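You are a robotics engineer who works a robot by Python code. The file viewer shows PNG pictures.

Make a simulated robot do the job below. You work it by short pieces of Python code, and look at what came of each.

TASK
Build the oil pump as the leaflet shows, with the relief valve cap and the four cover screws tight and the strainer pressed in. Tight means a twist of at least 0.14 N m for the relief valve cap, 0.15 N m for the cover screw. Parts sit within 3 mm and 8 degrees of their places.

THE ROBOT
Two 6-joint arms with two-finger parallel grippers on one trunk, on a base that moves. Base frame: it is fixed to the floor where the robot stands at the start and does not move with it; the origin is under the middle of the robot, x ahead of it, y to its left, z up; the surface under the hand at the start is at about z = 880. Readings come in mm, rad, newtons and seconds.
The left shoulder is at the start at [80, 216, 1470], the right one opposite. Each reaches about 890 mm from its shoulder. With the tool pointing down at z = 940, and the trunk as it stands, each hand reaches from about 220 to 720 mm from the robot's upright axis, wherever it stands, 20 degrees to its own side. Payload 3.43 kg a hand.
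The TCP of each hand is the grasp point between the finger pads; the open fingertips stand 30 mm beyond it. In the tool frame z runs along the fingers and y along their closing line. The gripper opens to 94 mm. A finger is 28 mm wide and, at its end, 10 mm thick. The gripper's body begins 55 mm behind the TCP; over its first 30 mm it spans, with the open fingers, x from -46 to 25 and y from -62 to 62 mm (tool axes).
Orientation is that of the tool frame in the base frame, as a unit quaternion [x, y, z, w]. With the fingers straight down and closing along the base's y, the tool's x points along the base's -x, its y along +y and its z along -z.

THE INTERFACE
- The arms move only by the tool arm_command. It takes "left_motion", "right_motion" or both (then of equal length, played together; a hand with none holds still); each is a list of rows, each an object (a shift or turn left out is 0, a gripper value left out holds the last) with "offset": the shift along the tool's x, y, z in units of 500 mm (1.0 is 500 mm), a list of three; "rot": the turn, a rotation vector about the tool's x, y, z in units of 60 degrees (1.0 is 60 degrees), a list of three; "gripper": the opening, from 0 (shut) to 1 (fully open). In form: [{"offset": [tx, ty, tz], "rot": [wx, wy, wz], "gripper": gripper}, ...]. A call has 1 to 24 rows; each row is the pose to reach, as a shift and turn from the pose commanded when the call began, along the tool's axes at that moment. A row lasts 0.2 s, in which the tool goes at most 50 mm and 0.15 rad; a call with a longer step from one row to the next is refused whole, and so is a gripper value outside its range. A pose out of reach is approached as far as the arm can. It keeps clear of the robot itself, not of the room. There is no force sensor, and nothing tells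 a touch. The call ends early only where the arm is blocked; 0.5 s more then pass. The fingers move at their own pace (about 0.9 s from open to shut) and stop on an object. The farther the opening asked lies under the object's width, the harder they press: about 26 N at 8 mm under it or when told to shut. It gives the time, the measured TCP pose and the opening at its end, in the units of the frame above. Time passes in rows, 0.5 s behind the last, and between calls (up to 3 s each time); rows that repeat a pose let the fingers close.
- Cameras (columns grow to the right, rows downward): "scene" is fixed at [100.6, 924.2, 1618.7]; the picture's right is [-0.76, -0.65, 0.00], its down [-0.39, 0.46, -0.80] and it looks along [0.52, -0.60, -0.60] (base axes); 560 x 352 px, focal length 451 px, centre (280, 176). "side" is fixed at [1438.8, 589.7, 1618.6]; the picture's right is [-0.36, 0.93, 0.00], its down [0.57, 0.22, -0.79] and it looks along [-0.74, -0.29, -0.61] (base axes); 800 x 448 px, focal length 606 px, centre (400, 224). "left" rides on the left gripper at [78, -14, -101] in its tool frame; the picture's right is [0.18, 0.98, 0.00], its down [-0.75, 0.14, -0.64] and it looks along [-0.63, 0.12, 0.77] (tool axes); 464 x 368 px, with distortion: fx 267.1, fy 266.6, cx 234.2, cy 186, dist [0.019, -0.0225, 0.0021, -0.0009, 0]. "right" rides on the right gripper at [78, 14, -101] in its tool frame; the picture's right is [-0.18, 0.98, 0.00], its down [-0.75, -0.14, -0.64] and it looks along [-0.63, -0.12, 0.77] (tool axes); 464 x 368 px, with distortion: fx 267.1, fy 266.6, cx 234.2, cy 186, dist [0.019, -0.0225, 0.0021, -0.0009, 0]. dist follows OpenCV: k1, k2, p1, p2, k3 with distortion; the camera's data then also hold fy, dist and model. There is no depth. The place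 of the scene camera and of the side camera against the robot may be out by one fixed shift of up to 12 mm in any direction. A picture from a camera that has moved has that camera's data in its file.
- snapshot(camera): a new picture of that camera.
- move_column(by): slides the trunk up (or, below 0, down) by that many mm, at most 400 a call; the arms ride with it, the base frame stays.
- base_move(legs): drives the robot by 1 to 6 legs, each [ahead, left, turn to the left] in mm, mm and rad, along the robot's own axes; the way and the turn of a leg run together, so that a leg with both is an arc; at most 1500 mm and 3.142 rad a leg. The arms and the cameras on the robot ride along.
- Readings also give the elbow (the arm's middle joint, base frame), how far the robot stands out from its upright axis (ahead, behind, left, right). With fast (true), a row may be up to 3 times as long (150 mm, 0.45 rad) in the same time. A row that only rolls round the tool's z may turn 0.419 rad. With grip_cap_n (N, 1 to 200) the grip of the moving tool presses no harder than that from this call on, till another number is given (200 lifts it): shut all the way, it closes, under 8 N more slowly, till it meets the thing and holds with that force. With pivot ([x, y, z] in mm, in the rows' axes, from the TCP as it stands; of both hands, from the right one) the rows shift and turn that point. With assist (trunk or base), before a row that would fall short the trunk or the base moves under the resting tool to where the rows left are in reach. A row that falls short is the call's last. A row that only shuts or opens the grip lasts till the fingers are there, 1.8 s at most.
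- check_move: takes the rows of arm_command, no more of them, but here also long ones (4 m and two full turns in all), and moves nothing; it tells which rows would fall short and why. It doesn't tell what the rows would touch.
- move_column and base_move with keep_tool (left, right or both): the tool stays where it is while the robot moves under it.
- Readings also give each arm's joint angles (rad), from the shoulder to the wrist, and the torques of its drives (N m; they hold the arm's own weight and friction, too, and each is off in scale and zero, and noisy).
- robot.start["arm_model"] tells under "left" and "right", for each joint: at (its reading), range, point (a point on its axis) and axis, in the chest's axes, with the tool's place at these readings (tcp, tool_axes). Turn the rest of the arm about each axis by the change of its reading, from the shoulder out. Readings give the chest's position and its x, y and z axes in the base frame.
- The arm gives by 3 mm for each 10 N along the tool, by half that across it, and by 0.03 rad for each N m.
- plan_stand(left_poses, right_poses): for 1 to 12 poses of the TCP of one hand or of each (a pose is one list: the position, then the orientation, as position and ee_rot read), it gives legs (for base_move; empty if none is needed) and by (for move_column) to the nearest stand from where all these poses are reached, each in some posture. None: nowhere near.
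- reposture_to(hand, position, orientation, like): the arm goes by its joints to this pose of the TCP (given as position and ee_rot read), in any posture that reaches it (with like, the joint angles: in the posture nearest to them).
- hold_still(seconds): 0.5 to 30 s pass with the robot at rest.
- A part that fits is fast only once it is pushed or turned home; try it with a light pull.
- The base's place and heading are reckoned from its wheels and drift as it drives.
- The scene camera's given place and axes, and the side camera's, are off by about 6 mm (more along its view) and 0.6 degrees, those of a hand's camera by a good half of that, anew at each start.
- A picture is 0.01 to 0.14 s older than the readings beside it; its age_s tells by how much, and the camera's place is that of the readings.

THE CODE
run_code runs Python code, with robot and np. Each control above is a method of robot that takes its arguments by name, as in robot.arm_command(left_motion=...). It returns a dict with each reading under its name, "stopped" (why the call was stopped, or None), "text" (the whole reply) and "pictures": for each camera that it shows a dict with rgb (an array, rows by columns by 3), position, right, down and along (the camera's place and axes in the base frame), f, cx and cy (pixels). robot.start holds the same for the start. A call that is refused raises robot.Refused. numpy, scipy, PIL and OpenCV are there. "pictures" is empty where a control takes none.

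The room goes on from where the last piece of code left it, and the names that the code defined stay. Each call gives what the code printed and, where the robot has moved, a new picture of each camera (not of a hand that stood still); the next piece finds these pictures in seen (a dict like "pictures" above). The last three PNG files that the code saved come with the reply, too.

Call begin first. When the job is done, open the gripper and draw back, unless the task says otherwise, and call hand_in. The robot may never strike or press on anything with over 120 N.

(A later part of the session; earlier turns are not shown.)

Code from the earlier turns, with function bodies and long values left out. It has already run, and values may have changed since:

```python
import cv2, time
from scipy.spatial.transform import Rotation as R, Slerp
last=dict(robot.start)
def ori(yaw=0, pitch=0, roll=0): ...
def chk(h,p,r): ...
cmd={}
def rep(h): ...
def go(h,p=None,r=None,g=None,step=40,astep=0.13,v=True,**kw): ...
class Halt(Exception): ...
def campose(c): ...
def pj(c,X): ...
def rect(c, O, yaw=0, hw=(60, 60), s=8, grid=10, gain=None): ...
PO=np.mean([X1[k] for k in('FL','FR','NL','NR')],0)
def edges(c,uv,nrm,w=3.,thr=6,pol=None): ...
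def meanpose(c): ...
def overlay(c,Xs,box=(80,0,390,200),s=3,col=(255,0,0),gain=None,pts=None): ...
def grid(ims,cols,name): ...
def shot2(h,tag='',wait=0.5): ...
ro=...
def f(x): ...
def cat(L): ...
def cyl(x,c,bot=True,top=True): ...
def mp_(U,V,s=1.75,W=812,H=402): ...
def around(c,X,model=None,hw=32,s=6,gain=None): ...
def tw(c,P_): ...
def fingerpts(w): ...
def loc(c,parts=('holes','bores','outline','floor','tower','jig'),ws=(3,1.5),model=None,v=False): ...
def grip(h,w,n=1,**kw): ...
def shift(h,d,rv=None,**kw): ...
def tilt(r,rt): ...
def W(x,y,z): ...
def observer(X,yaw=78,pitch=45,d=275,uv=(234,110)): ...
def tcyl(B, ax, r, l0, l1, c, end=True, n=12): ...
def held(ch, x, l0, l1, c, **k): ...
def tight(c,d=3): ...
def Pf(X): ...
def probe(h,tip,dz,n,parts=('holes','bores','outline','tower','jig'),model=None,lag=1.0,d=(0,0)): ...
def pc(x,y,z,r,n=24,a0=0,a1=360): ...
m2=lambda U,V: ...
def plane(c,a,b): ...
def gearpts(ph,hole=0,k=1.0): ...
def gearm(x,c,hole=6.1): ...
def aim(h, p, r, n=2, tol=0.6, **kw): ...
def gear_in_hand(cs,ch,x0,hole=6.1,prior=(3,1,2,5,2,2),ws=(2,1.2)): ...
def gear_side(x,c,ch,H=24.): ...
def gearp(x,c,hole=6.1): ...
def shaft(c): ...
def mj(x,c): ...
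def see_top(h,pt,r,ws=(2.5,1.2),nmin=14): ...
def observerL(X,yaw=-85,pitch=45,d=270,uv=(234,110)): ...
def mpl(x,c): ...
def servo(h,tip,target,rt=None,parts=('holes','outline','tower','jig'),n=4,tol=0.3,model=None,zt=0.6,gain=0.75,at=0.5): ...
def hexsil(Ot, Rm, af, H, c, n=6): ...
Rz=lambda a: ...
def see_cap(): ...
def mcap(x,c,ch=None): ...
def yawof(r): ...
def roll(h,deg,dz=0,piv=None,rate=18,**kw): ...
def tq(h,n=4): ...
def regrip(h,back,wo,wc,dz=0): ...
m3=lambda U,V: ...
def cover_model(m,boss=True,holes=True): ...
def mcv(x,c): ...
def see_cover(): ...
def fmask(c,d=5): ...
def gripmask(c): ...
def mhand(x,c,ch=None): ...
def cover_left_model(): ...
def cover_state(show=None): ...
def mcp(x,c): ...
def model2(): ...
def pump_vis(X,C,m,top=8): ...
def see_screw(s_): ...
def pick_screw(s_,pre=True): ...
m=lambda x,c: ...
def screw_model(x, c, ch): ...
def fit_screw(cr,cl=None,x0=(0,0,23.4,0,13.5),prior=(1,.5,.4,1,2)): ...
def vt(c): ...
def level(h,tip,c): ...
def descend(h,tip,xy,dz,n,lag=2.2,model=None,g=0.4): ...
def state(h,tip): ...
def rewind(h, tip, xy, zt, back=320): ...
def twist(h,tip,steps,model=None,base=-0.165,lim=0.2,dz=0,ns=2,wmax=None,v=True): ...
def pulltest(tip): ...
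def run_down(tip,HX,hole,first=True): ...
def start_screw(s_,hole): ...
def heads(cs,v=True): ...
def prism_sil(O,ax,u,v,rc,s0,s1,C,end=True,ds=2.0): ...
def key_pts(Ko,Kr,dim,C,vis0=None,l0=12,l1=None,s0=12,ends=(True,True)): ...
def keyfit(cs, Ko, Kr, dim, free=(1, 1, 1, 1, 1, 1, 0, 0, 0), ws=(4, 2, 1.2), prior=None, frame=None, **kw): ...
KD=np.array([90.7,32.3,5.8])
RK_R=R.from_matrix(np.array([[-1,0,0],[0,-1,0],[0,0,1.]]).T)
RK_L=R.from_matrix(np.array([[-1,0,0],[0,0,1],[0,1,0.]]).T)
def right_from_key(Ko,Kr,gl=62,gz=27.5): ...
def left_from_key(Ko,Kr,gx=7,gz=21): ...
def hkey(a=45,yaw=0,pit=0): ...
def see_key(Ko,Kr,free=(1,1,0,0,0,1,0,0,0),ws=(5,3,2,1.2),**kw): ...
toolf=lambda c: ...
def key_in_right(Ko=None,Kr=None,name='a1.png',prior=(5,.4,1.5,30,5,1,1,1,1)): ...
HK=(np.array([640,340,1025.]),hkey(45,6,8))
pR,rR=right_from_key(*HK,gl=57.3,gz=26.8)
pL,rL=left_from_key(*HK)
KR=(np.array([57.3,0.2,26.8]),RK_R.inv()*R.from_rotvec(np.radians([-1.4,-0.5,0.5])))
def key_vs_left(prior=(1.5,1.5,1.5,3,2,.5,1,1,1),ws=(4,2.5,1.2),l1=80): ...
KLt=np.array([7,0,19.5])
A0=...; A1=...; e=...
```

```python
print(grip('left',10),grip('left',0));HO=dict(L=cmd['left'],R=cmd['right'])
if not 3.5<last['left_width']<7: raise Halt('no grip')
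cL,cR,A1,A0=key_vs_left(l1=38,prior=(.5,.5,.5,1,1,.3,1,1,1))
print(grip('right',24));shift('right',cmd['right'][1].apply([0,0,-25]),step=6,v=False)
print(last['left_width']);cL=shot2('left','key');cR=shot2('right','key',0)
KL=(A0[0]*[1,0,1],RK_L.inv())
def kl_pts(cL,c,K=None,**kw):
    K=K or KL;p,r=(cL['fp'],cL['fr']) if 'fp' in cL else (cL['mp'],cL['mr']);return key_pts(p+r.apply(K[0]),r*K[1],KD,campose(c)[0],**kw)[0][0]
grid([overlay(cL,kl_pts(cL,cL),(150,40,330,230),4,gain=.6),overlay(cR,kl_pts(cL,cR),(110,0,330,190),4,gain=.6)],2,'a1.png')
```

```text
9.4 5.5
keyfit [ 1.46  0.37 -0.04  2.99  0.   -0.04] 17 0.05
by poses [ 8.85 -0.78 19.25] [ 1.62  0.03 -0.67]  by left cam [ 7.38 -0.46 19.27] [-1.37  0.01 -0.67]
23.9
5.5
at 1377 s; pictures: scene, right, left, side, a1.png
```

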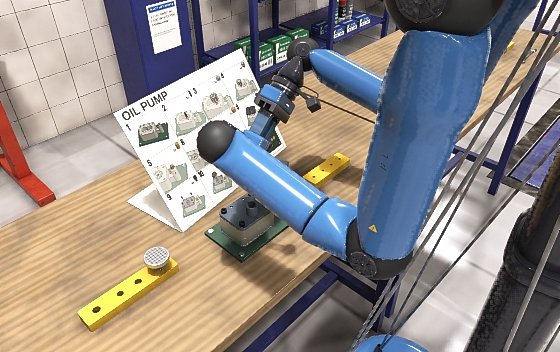

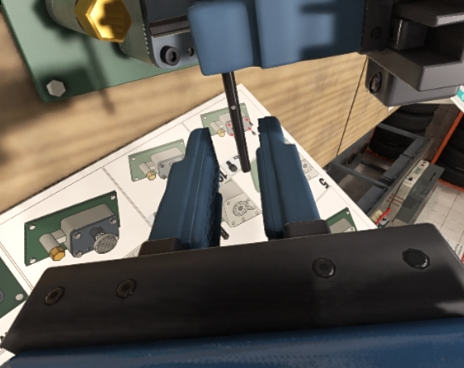

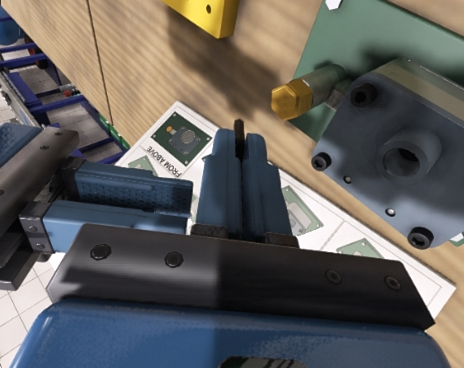

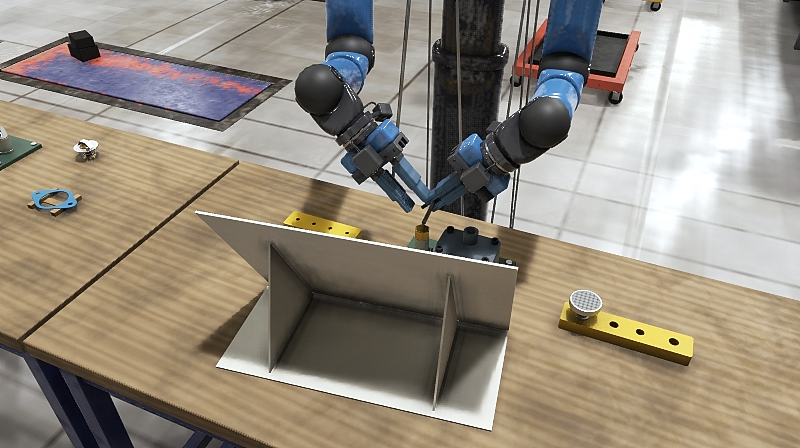

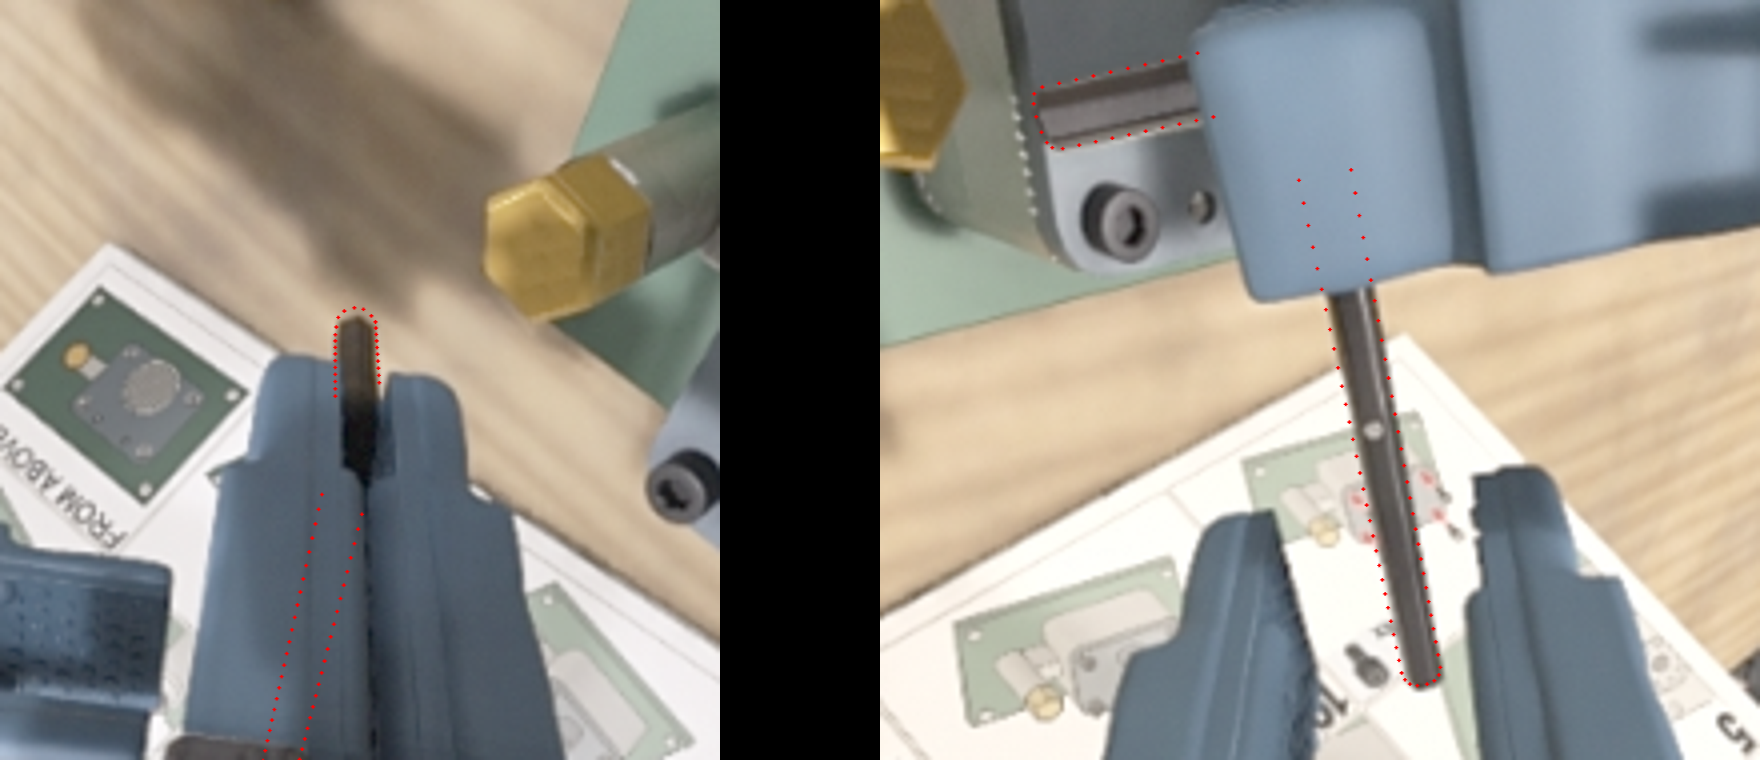

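```python
KD2=[(cL,cR)]
shift('right',cmd['right'][1].apply([0,0,-45]),step=15,v=False)
go('left',[640,470,1050],ori(0,10),step=25,astep=0.1,v=False);go('left',[630,640,1040],ori(0,10),step=30)
go('right',W(40,-70,100),ori(-2),g=8/94,step=25,astep=0.1)
def sock_view(hole,yaw,zt=28):
    rr=ori(yaw);X=W(29*hole[0],41*hole[1],15.8);p=X-rr.apply([62,8,0]);p[2]=PO[2]+zt
    return p,rr
SV={}
for hole,yaw in (((1,-1),-2),((1,1),-2)):
    p_,rr=sock_view(hole,yaw);print(Pf(p_))
    go('right',p_+[0,0,55],rr,v=False);go('right',p_,rr,step=15,v=False);c=shot2('right','sock');fmask(c,3);loc(c,model=model2(),v=True);SV[hole]=[c]
    go('right',p_+[0,0,55],rr,v=False)
grid([overlay(SV[h][0],pc(29*h[0],41*h[1],15.8,6.3)[0],(160,0,300,120),6,gain=.5) for h in SV],2,'a1.png')
```

```text
left at [ 630.1  641.5 1041.2] err [0.1 1.5 1.2] aerr [-0.21 -0.1  -0.25] w 5.5 q [0.36, 0.047, 0.0, 1.963, 0.086, -1.855, -0.44] t 1382.0
right at [ 677.5  335.5 1040.5] err [-4.81  1.95  2.18] aerr [-0.35 -0.11 -0.18] w 7.9 q [-0.564, 0.305, 0.0, 1.63, -0.007, -1.937, 0.707] t 1384.2
[ 91.01 -48.89  28.  ]
loc n 76 d [ 0.35 -0.11  0.29  0.17  0.48  0.09] sd [0.05 0.07 0.08] med 0.55
[91.01 33.11 27.98]
loc n 80 d [ 0.19 -0.16 -0.88  0.07 -0.17  0.17] sd [0.05 0.08 0.15] med 0.54
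at 1392 s; pictures: scene, right, left, side, a1.png
```

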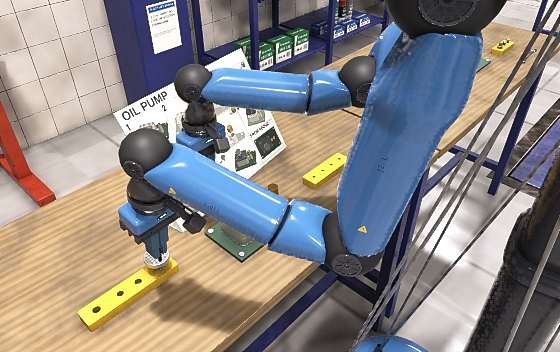

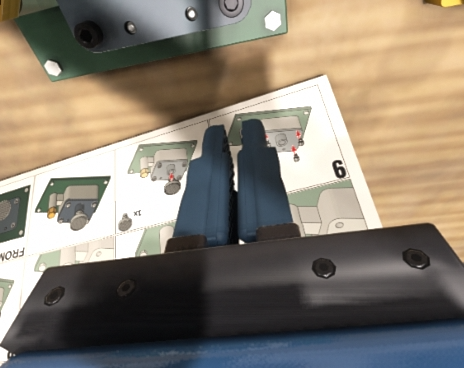

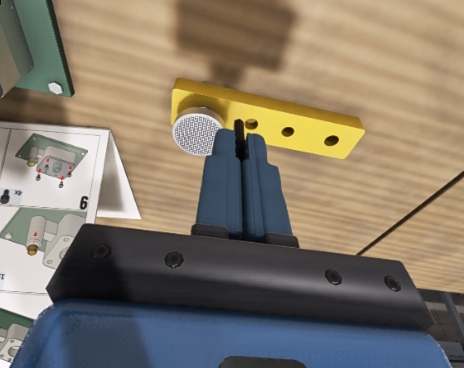

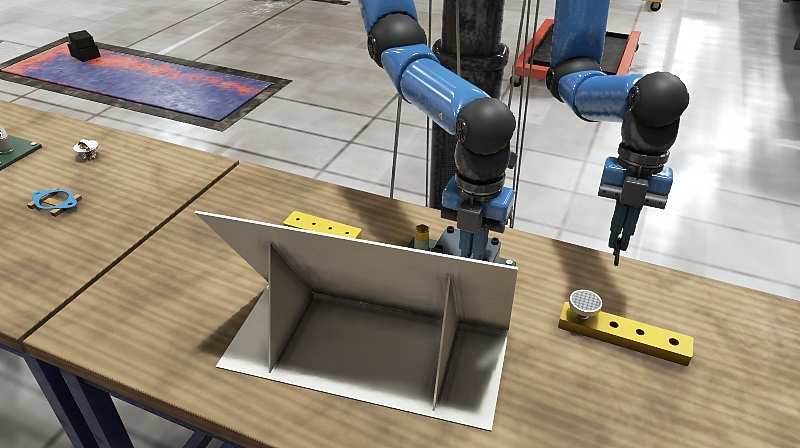

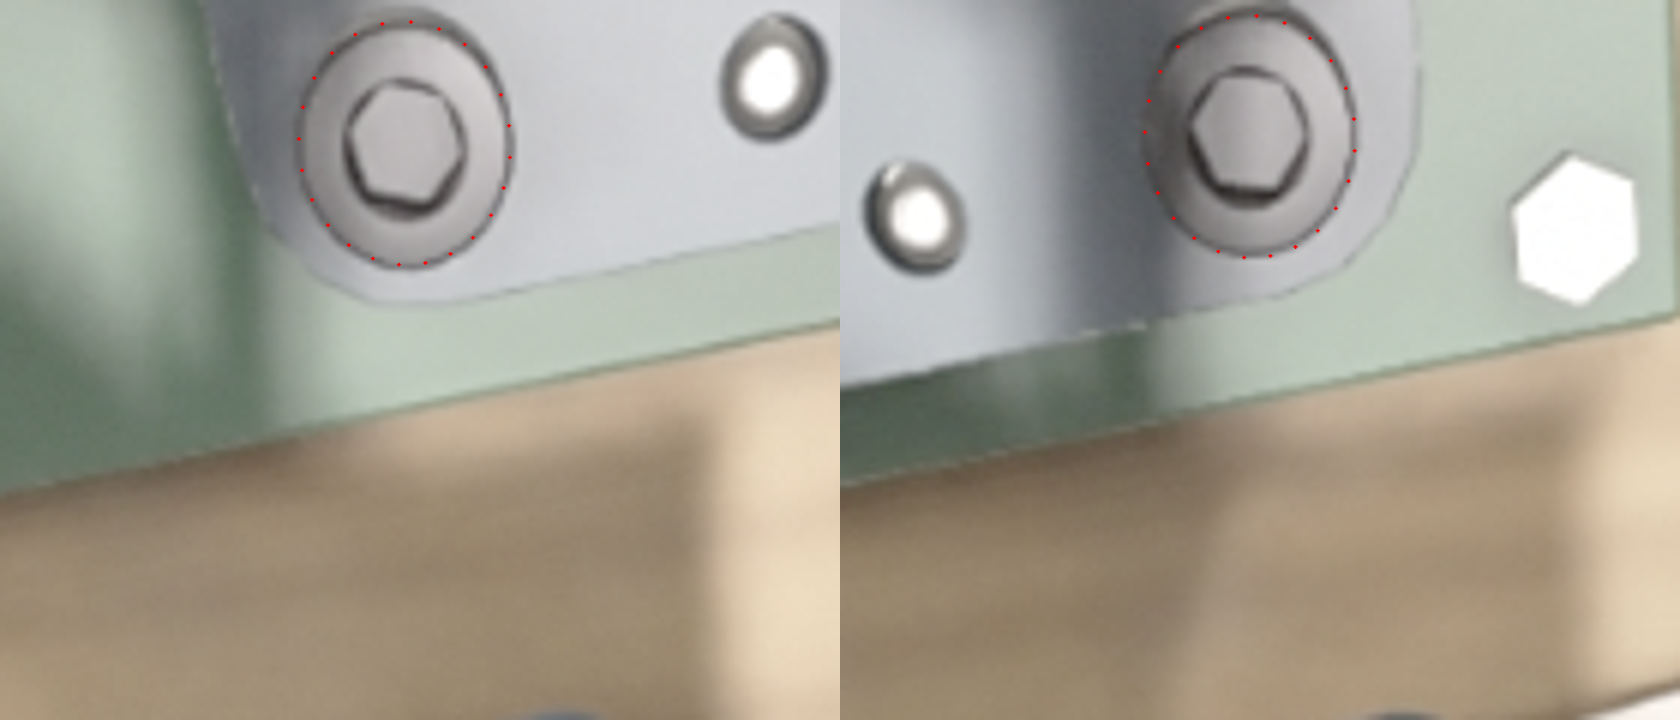

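```python
for hole,yaw in (((-1,1),100),((-1,-1),-118)):
    p_,rr=sock_view(hole,yaw,zt=34);print(Pf(p_))
    if hole==(-1,-1): go('right',W(-20,0,88),ori(0),v=False)
    go('right',p_+[0,0,54],rr,v=False);go('right',p_,rr,step=15,v=False);c=shot2('right','sock');fmask(c,3);loc(c,model=model2(),v=True);SV[hole]=[c]
    go('right',p_+[0,0,54],rr,v=False)
from scipy import ndimage as ndi
from scipy.optimize import minimize as mini
def sock_fit(c,hole,z=15.7):
    G=c['rgb'].astype(float).mean(2);G=ndi.spline_filter(G)
    def hexp(x,af):
        a=np.radians(x[2]+60*np.arange(6))[:,None];t=np.linspace(-.5,.5,9)[None,:]*af/np.sqrt(3)
        # x[2]: world angle of a vertex
        n=a+np.radians(30);return np.stack([x[0]+af/2*np.cos(n)-t*np.sin(n),x[1]+af/2*np.sin(n)+t*np.cos(n),0*t+0*n+PO[2]+z],-1).reshape(-1,3)
    def val(X): uv=pj(c,X);return ndi.map_coordinates(G,[uv[:,1],uv[:,0]],prefilter=False)
    f=lambda x:-np.mean(val(hexp(x,x[3]+0.6))-val(hexp(x,x[3]-0.6)))
    O=W(29*hole[0],41*hole[1],0);best=min((mini(f,[O[0],O[1],a,6.6],method='Nelder-Mead',options=dict(initial_simplex=np.array([O[0],O[1],a,6.6])+np.vstack([np.zeros(4),np.diag([.3,.3,8,.3])]))) for a in (0,15,30,45)),key=lambda s:s.fun)
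    x=best.x;print(hole,'centre',Pf([x[0],x[1],0])[:2],'vertex angle',round(x[2]%60,1),'AF',round(x[3],2),round(best.fun,1))
    im=rect(c,np.r_[O[:2],PO[2]+z],0,(9,9),30,0,.6)
    for X in hexp(x,x[3]): cv2.circle(im,(int((9-(X[1]-O[1]))*30),int((9-(X[0]-O[0]))*30)),1,(255,0,0),-1)
    return x,im
SK={};ims=[]
for h_ in [(1,1),(1,-1),(-1,1),(-1,-1)]:
    SK[h_],im=sock_fit(SV[h_][0],h_);ims.append(im)
grid(ims,2,'a1.png')
```

```text
[-34.17 103.3   33.98]
loc n 44 d [-0.27  0.09  0.27 -0.    0.01 -0.08] sd [0.14 0.08 0.25] med 0.37
[-63.28 -93.27  34.03]
loc n 34 d [ 0.38  0.11 -0.7   0.14  0.1   0.14] sd [0.11 0.12 0.21] med 0.36
(1, 1) centre [28.69 40.73] vertex angle 16.0 AF 7.16 -49.9
(1, -1) centre [ 28.96 -41.22] vertex angle 7.3 AF 7.14 -63.0
(-1, 1) centre [-29.07  40.3 ] vertex angle 56.1 AF 6.63 -9.5
(-1, -1) centre [-29.11 -41.33] vertex angle 12.3 AF 6.86 -32.6
at 1407 s; pictures: scene, right, side, a1.png
```

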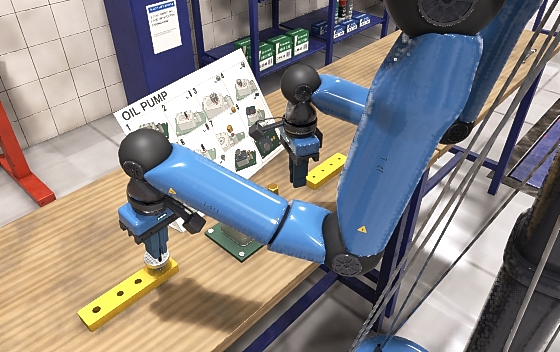

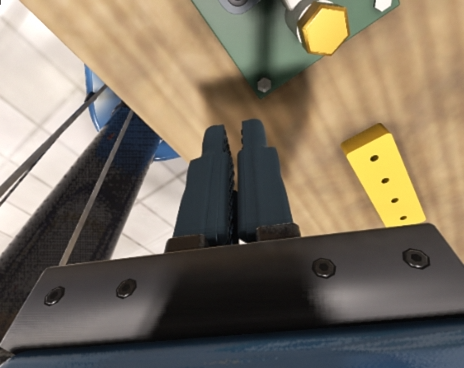

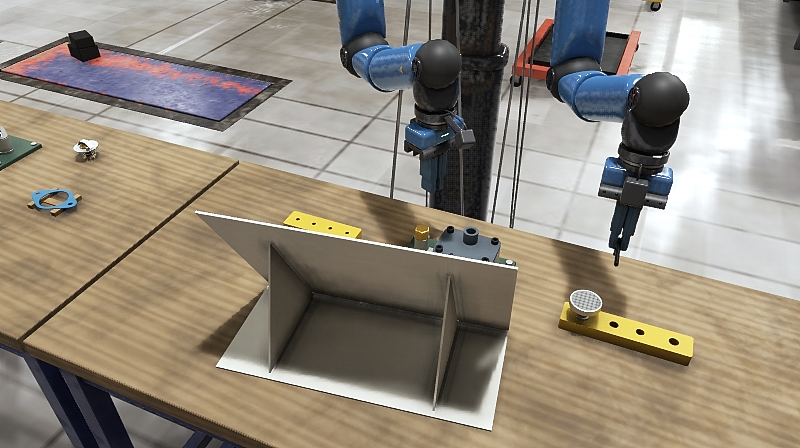

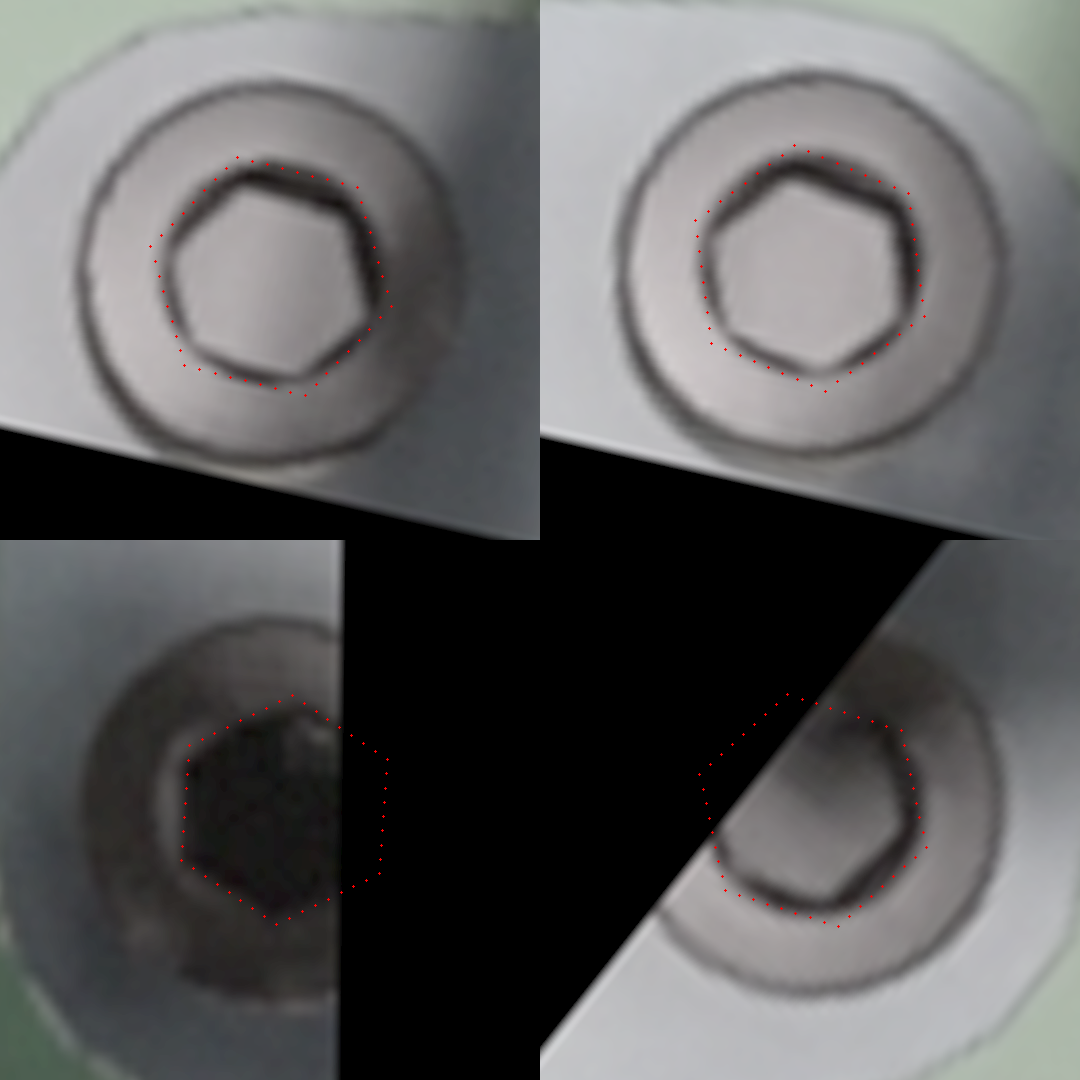

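```python
go('right',W(-63,-93,92),ori(-50),v=False);go('right',W(-30,-150,100),ori(40),g=1,v=False)
po,ro=observer(W(29,41,20),80,45,280,uv=(234,115));print(Pf(po),[Pf(po+ro.apply([sx*14,sy*57,30])).round() for sx in(1,-1) for sy in (1,-1)])
go('right',po+[0,-40,25],ro,v=False)
KT=np.array([8.0,0,51.6])
rl=ori(16);go('left',W(29,41,60)-rl.apply(KT)+[0,100,-5],rl,step=25,v=False)
go('left',W(29,41,55)-rl.apply(KT),rl,step=25,v=False)
go('left',W(29,41,26)-rl.apply(KT),rl,step=10)
go('right',po,ro,step=15)
cL=shot2('left','key');cR=shot2('right','key',0)
for c in (cL,cR): fmask(c,3);loc(c,model=model2(),v=True)
KL=(np.array([8.0,0,19.3]),RK_L.inv())
def kview(cL,cR,hole,name='a1.png'):
    T_=tw(cL,KT);S=pc(29*hole[0],41*hole[1],15.7,6.3)[0]
    grid([around(c,(T_+W(29*hole[0],41*hole[1],15))/2,np.vstack([kl_pts(cL,c,s0=14),S]),hw=hw,s=s,gain=.6) for c,hw,s in ((cL,36,10),(cR,36,10))],2,name)
kview(cL,cR,(1,1))
```

```text
Traceback (most recent call last):
  File "code121", line 1, in <module>
    go('right',W(-63,-93,92),ori(-50),v=False);go('right',W(-30,-150,100),ori(40),g=1,v=False)
                                               ~~^^^^^^^^^^^^^^^^^^^^^^^^^^^^^^^^^^^^^^^^^^^^^
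  File "code4", line 32, in go
    res=run_rows(h,path_rows(p0,r0,[(p,r,g)],step,astep),**kw)
  File "code5", line 10, in run_rows
    if 'every row is in reach' not in t: raise Halt('reach: '+t)
                                         ^^^^^^^^^^^^^^^^^^^^^^^
Halt: reach: right hand would fall short: row 13 (row 13: joint 5 at its end (1 is at the shoulder); short by 6.0 mm and 0.122 rad; no clear posture reaches the last pose from here; it does with the base -71.0 mm ahead and 71.0 to the left; it does with the tool turned by [-0.192, -0.175, 0.0] rad about the base axes; with assist the robot looks for a place from which the rows are in reach)
at 1410 s; pictures: scene, right, side
```

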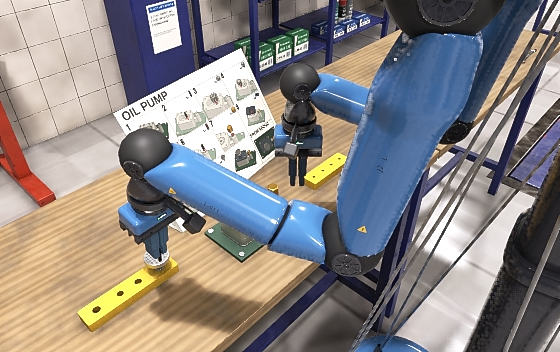

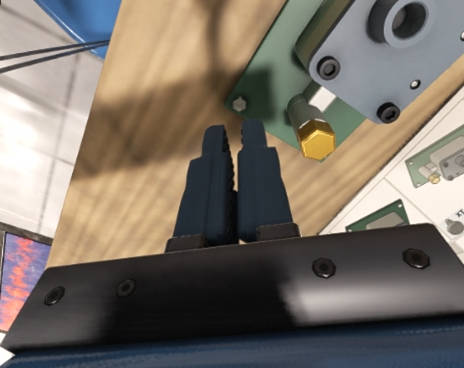

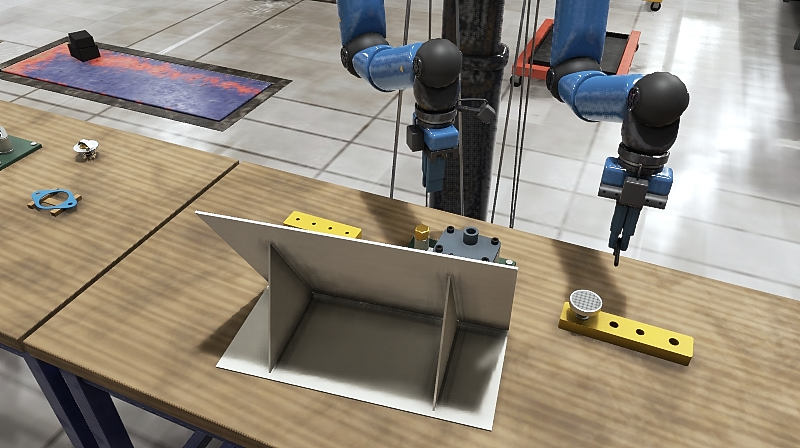

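```python
go('right',W(-30,-140,92),ori(30,18),g=1,v=False)
po,ro=observer(W(29,41,20),80,45,280,uv=(234,115));print(Pf(po),[Pf(po+ro.apply([sx*14,sy*57,30])).round() for sx in(1,-1) for sy in (1,-1)])
go('right',po+[0,-40,15],ro,v=False)
KT=np.array([8.0,0,51.6])
rl=ori(16);go('left',W(29,41,48)-rl.apply(KT)+[0,100,0],rl,step=25,v=False)
go('left',W(29,41,48)-rl.apply(KT),rl,step=25,v=False)
go('left',W(29,41,26)-rl.apply(KT),rl,step=10)
go('right',po,ro,step=15)
cL=shot2('left','key');cR=shot2('right','key',0)
for c in (cL,cR): fmask(c,3);loc(c,model=model2(),v=True)
KL=(np.array([8.0,0,19.3]),RK_L.inv())
def kview(cL,cR,hole,name='a1.png'):
    T_=tw(cL,KT);S=pc(29*hole[0],41*hole[1],15.7,6.3)[0]
    grid([around(c,(T_+W(29*hole[0],41*hole[1],15))/2,np.vstack([kl_pts(cL,c,s0=14),S]),hw=hw,s=s,gain=.6) for c,hw,s in ((cL,36,10),(cR,36,10))],2,name)
kview(cL,cR,(1,1))
```

```text
[ -0.04 -96.52 101.82] [array([-55., -77.,  71.]), array([ 58., -93.,  71.]), array([-52., -58.,  91.]), array([ 61., -74.,  90.])]
left at [ 682.   448.1 1016.3] err [-1.08  1.    0.36] aerr [ 0.    0.   -0.13] w 5.5 q [-0.188, 0.166, 0.0, 1.747, 0.0, -1.913, 0.36] t 1418.6
right at [ 638.4  308.7 1042.6] err [-2.93  0.19  2.47] aerr [-0.11 -0.17  0.26] w 94.0 q [-0.267, -0.113, 0.0, 1.958, 0.654, -1.407, -0.986] t 1419.6
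loc n 117 d [-0.81 -0.56  0.47 -0.09  0.04  0.06] sd [0.09 0.07 0.14] med 0.45
loc n 121 d [-0.37 -0.33  0.42 -0.15  0.17  0.1 ] sd [0.14 0.22 0.16] med 0.41
at 1420 s; pictures: scene, right, left, side, a1.png
```

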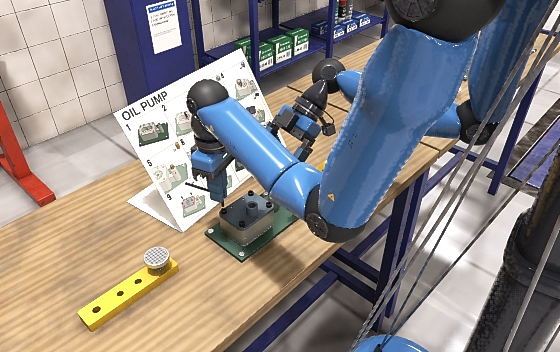

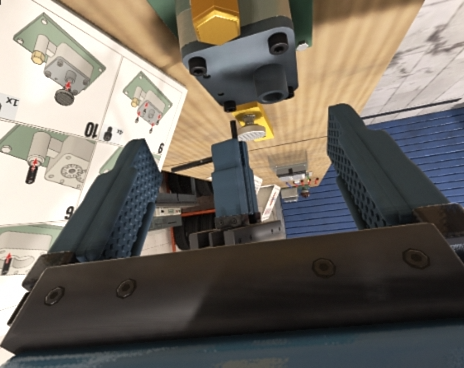

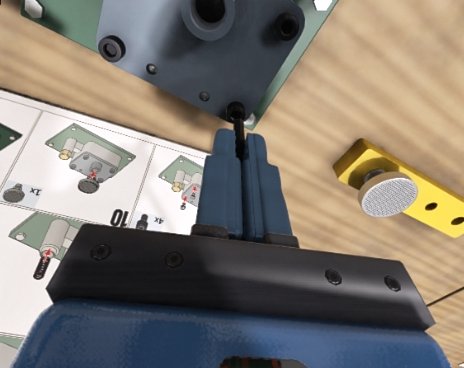

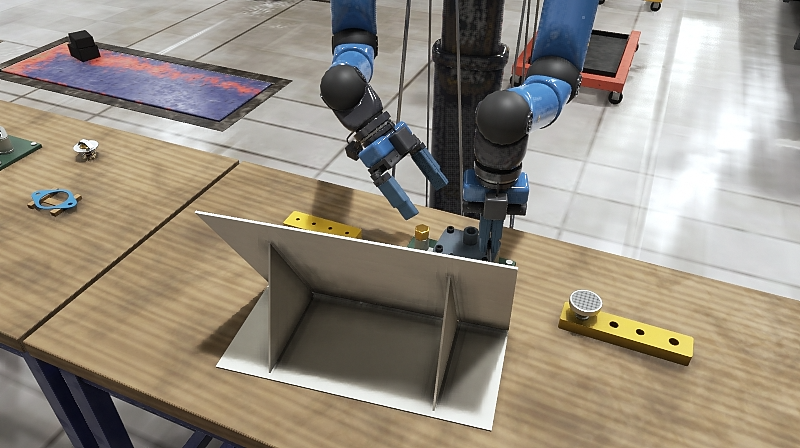

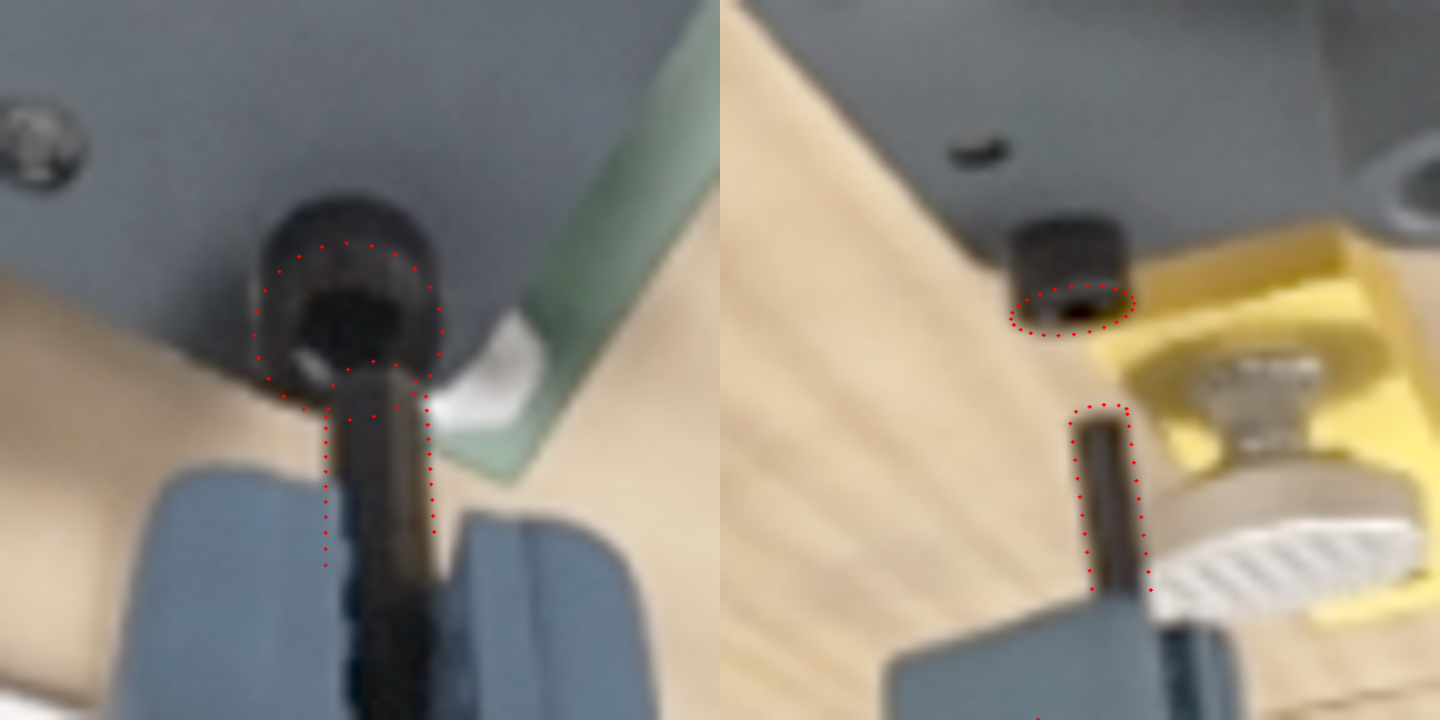

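```python
def both(wait=0.5):
    cL=shot2('left','key',wait);cR=shot2('right','key',0)
    for c in (cL,cR): fmask(c,3);loc(c,model=model2())
    cR['own']=cL;cL['own']=cL;return cL,cR
cR['own']=cL;cL['own']=cL;CAL=[(cL,cR)]
for d in (50,-110,):
    roll('left',d,piv=np.r_[KT[:2],0],rate=8);CAL.append(both())
roll('left',60,piv=np.r_[KT[:2],0],rate=8);CAL.append(both())
ownf=lambda c:(c['own']['fp'],c['own']['fr'])
for a,b in CAL:
    o,r_,dm,mm=keyfit([b],*KL,KD,free=(1,1,1,0,0,1,0,0,0),frame=ownf,ws=(2,1.2),prior=(1,1,1,1,1,2,1,1,1),l0=28,s0=14);print('  tip',o+r_.apply([0,KD[1],0]))
o,r_,dm,mm=keyfit([b for a,b in CAL],*KL,KD,free=(1,1,1,1,0,1,0,0,1),frame=ownf,ws=(2,1.2),prior=(2,2,2,1,1,2,1,1,1),l0=28,s0=14);print('  tip',o+r_.apply([0,KD[1],0]),dm)
grid([around(b,tw(a,[-5,0,45]),mm(b),hw=40,s=7,gain=.6) for a,b in CAL],2,'a1.png')
```

```text
keyfit [-0.05  0.03 -0.77 -0.45] 94 0.18
  tip [ 7.7   0.03 50.83]
keyfit [-0.39  0.25 -0.38 -2.76] 43 0.12
  tip [ 6.06  0.25 51.18]
keyfit [ 0.64  0.69 -0.88 -0.6 ] 79 0.15
  tip [ 8.31  0.69 50.72]
keyfit [-0.03 -0.02 -0.74 -0.45] 94 0.18
  tip [ 7.71 -0.02 50.86]
keyfit [ 0.05  0.06 -0.98 -0.22 -0.37 -0.26] 302 0.16
  tip [ 7.84 -0.07 50.62] [90.7  32.3   5.54]
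at 1429 s; pictures: scene, side, a1.png
```

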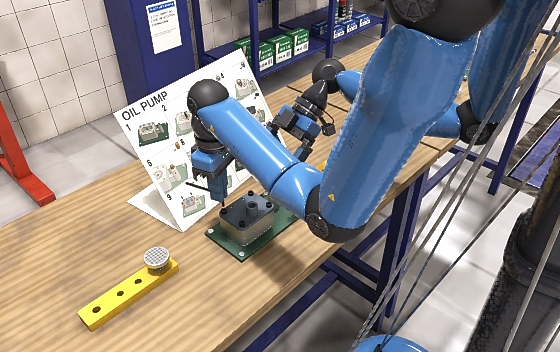

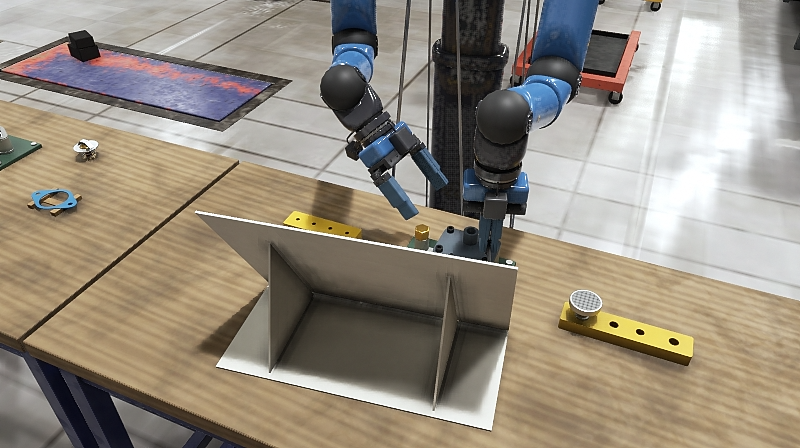

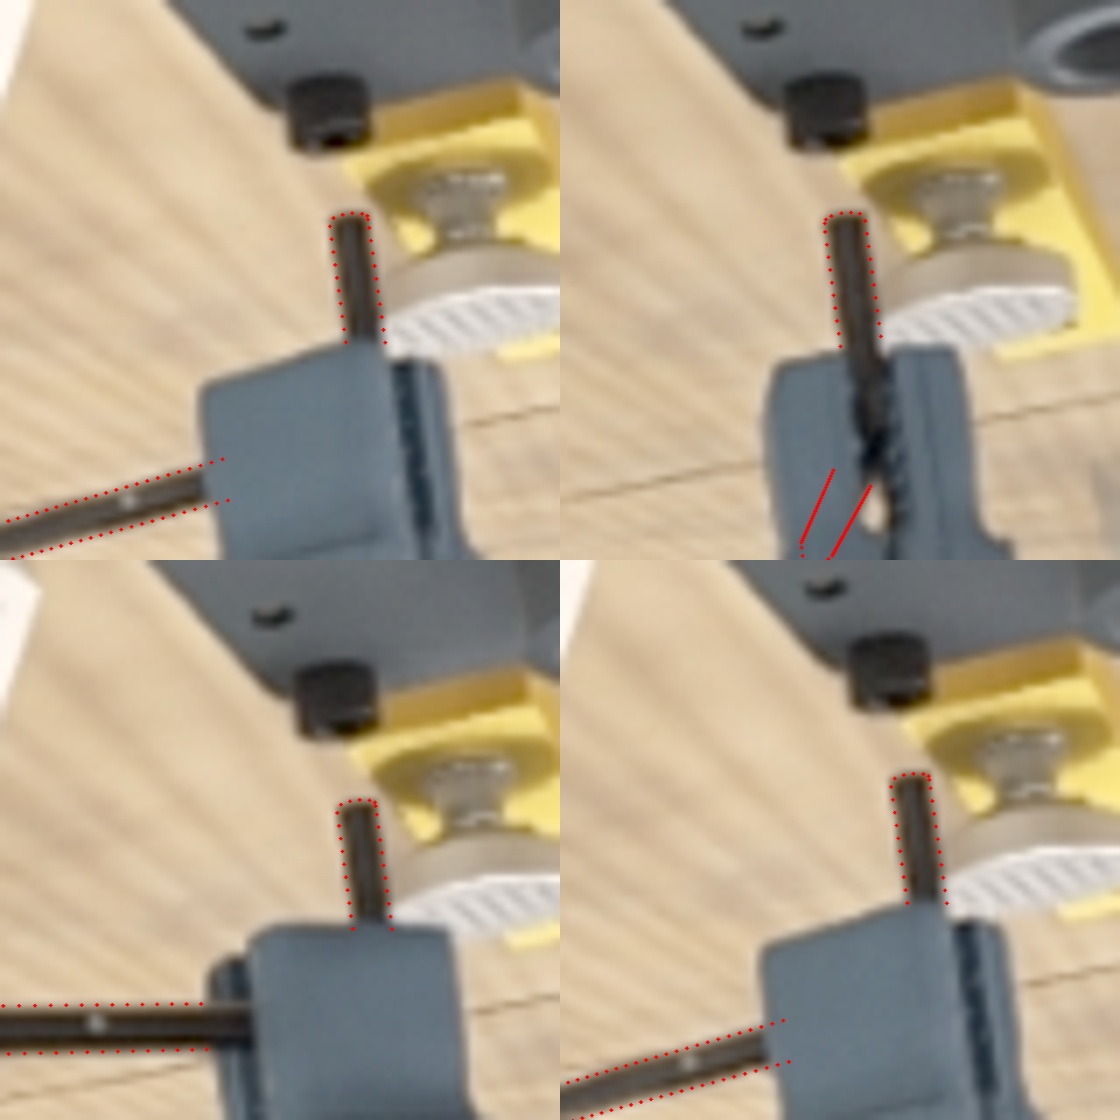

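```python
KL=(o,r_);KT=np.array([7.8,-0.05,50.7]);KD=np.array([90.7,32.3,5.6])
SC={(1,1):[28.8,40.85],(1,-1):[28.95,-41.15],(-1,1):[-29.1,40.9],(-1,-1):[-29.1,-41.2]}
def key_in(hole):
    c=servo('left',KT,[*SC[hole],18.0],None,model=model2(),n=6,tol=0.3,gain=0.55,zt=0.9);print('tilt',vt(c),'yaw',yawof(c['fr']))
    c=descend('left',KT,SC[hole],-1.2,9,lag=1.8,model=model2())
    cL,cR=both(0);kview(cL,cR,hole);return cL,cR
print(tq('left',8).mean(0))
cL,cR=key_in((1,1))
```

```text
[-0.74 10.87 -0.13  6.35  0.05 -0.08  0.02]
 tip [27.99 41.67 27.87] tilt [-0. -0. -0.]
 tip [28.74 41.24 18.  ] tilt [-0. -0. -0.]
 tip [28.75 41.26 18.03] tilt [-0. -0. -0.]
 tip [28.74 41.26 18.06] tilt [-0. -0. -0.]
 tip [28.75 41.25 18.03] tilt [-0. -0. -0.]
 tip [28.73 41.25 18.07] tilt [-0. -0. -0.]
 tip [28.75 41.25 18.04] tilt [-0. -0. -0.]
tilt [-0.12  0.01  0.  ] yaw 15.793364878664807
 tip [28.73 40.8  17.08] lag 0.23 tilt [-0.13 -0.02] w 5.5 t4 6.11
 tip [28.73 40.47 15.87] lag 0.22 tilt [-0.07 -0.08] w 5.5 t4 6.24
 tip [28.83 40.55 15.77] lag 1.32 tilt [-0.1   0.02] w 5.5 t4 6.0
 tip [29.17 40.81 13.74] lag 0.49 tilt [-0.11 -0.01] w 5.5 t4 6.65
 tip [29.05 40.85 12.58] lag 0.54 tilt [-0.15  0.06] w 5.5 t4 6.55
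 tip [28.93 40.78 11.5 ] lag 0.65 tilt [-0.03 -0.11] w 5.5 t4 5.89
 tip [28.95 40.77 11.36] lag 1.72 tilt [ 0.01 -0.14] w 5.5 t4 5.31
 tip [29.01 40.79 11.29] lag 2.85 tilt [-0.1  -0.03] w 5.5 t4 4.55
at 1446 s; pictures: scene, left, side, a1.png
```

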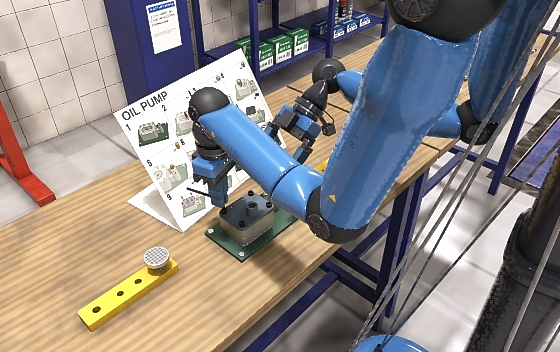

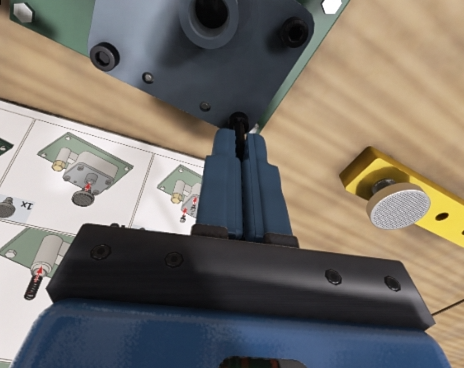

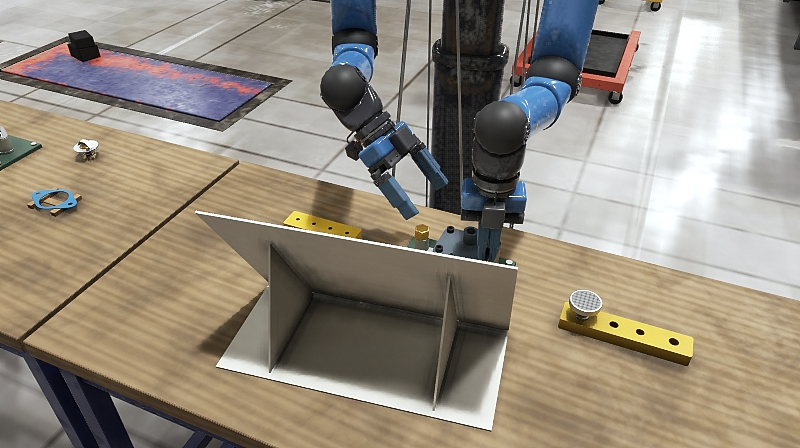

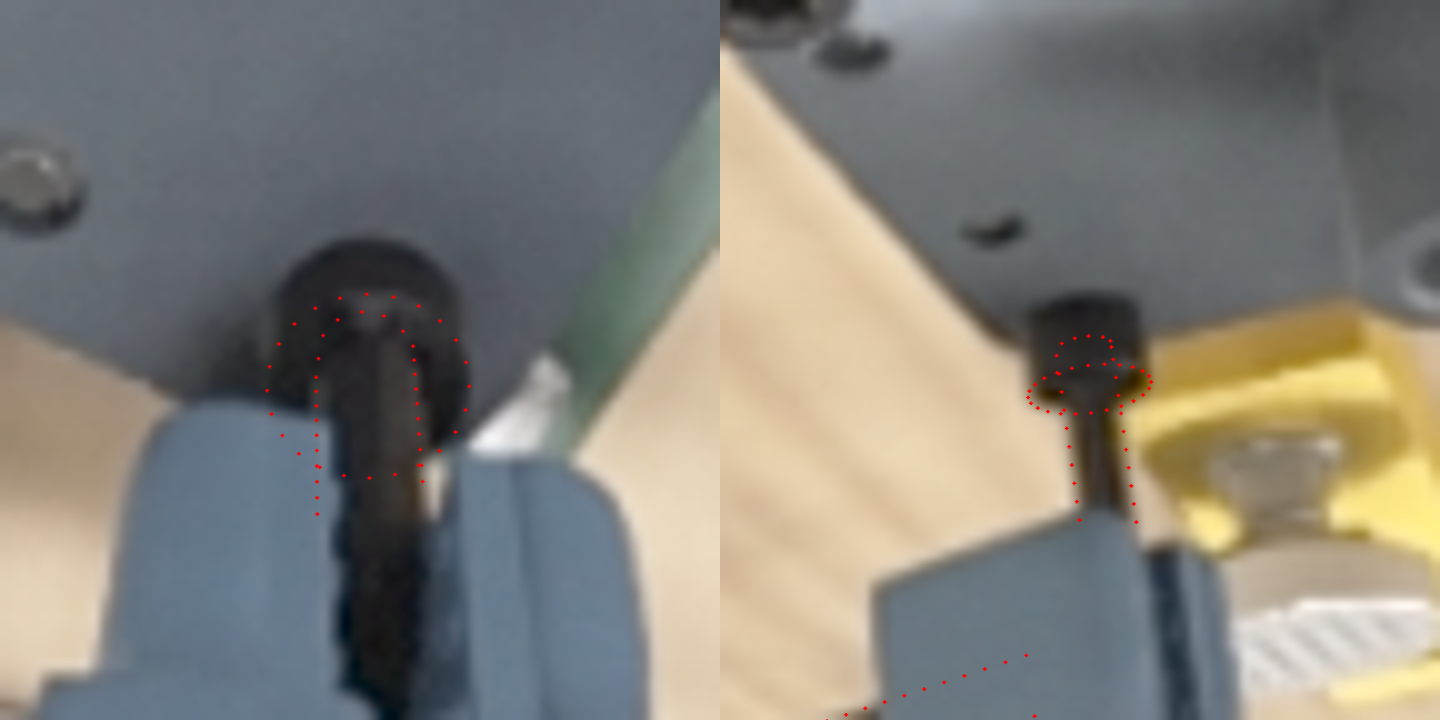

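```python
def ktwist(steps,lim=0.36,base=0.03,ns=4):
    out=[];hit=False
    for d in steps:
        roll('left',d,piv=np.r_[KT[:2],0],rate=min(6,abs(d)),tol=12,atol=5)
        t=tq('left',ns)[:,6];c=shot2('left','twist',0);fmask(c,3);loc(c,model=model2());T_=Pf(tw(c,KT));tau=t.mean()-base
        print('cmd %.1f meas %.1f tip'%(yawof(cmd['left'][1]),yawof(c['fr'])),T_,'tau %.3f'%tau,'w',c['w'],'t4',last['left_joint torques'][3])
        if abs(tau)>lim or c['w']>6.6: hit=True;break
    return hit,tau
shift('left',[0,0,0.8],v=False)
print(ktwist([-6]*14))
cL,cR=both(0);kview(cL,cR,(1,1))
```

```text
cmd 10.0 meas 10.0 tip [28.92 40.75 11.38] tau -0.012 w 5.5 t4 4.77
cmd 4.0 meas 4.6 tip [28.97 40.85 11.26] tau -0.113 w 5.5 t4 4.61
cmd -2.0 meas -1.8 tip [28.93 40.89 11.27] tau -0.163 w 5.6 t4 5.18
cmd -8.0 meas -7.6 tip [29.04 40.81 11.13] tau -0.210 w 5.6 t4 5.35
cmd -14.0 meas -13.5 tip [29.07 40.71 11.06] tau -0.240 w 5.6 t4 5.8
cmd -20.0 meas -19.4 tip [29.   40.75 11.14] tau -0.260 w 5.6 t4 4.98
cmd -26.0 meas -25.4 tip [29.02 40.67 11.05] tau -0.295 w 5.6 t4 4.26
cmd -32.0 meas -31.4 tip [29.04 40.65 11.04] tau -0.318 w 5.6 t4 4.25
cmd -38.0 meas -37.2 tip [29.18 40.55 10.93] tau -0.355 w 5.6 t4 4.75
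cmd -44.0 meas -42.9 tip [29.18 40.77 10.91] tau -0.393 w 5.6 t4 4.79
(True, np.float64(-0.39250000000000007))
at 1472 s; pictures: scene, left, side, a1.png
```

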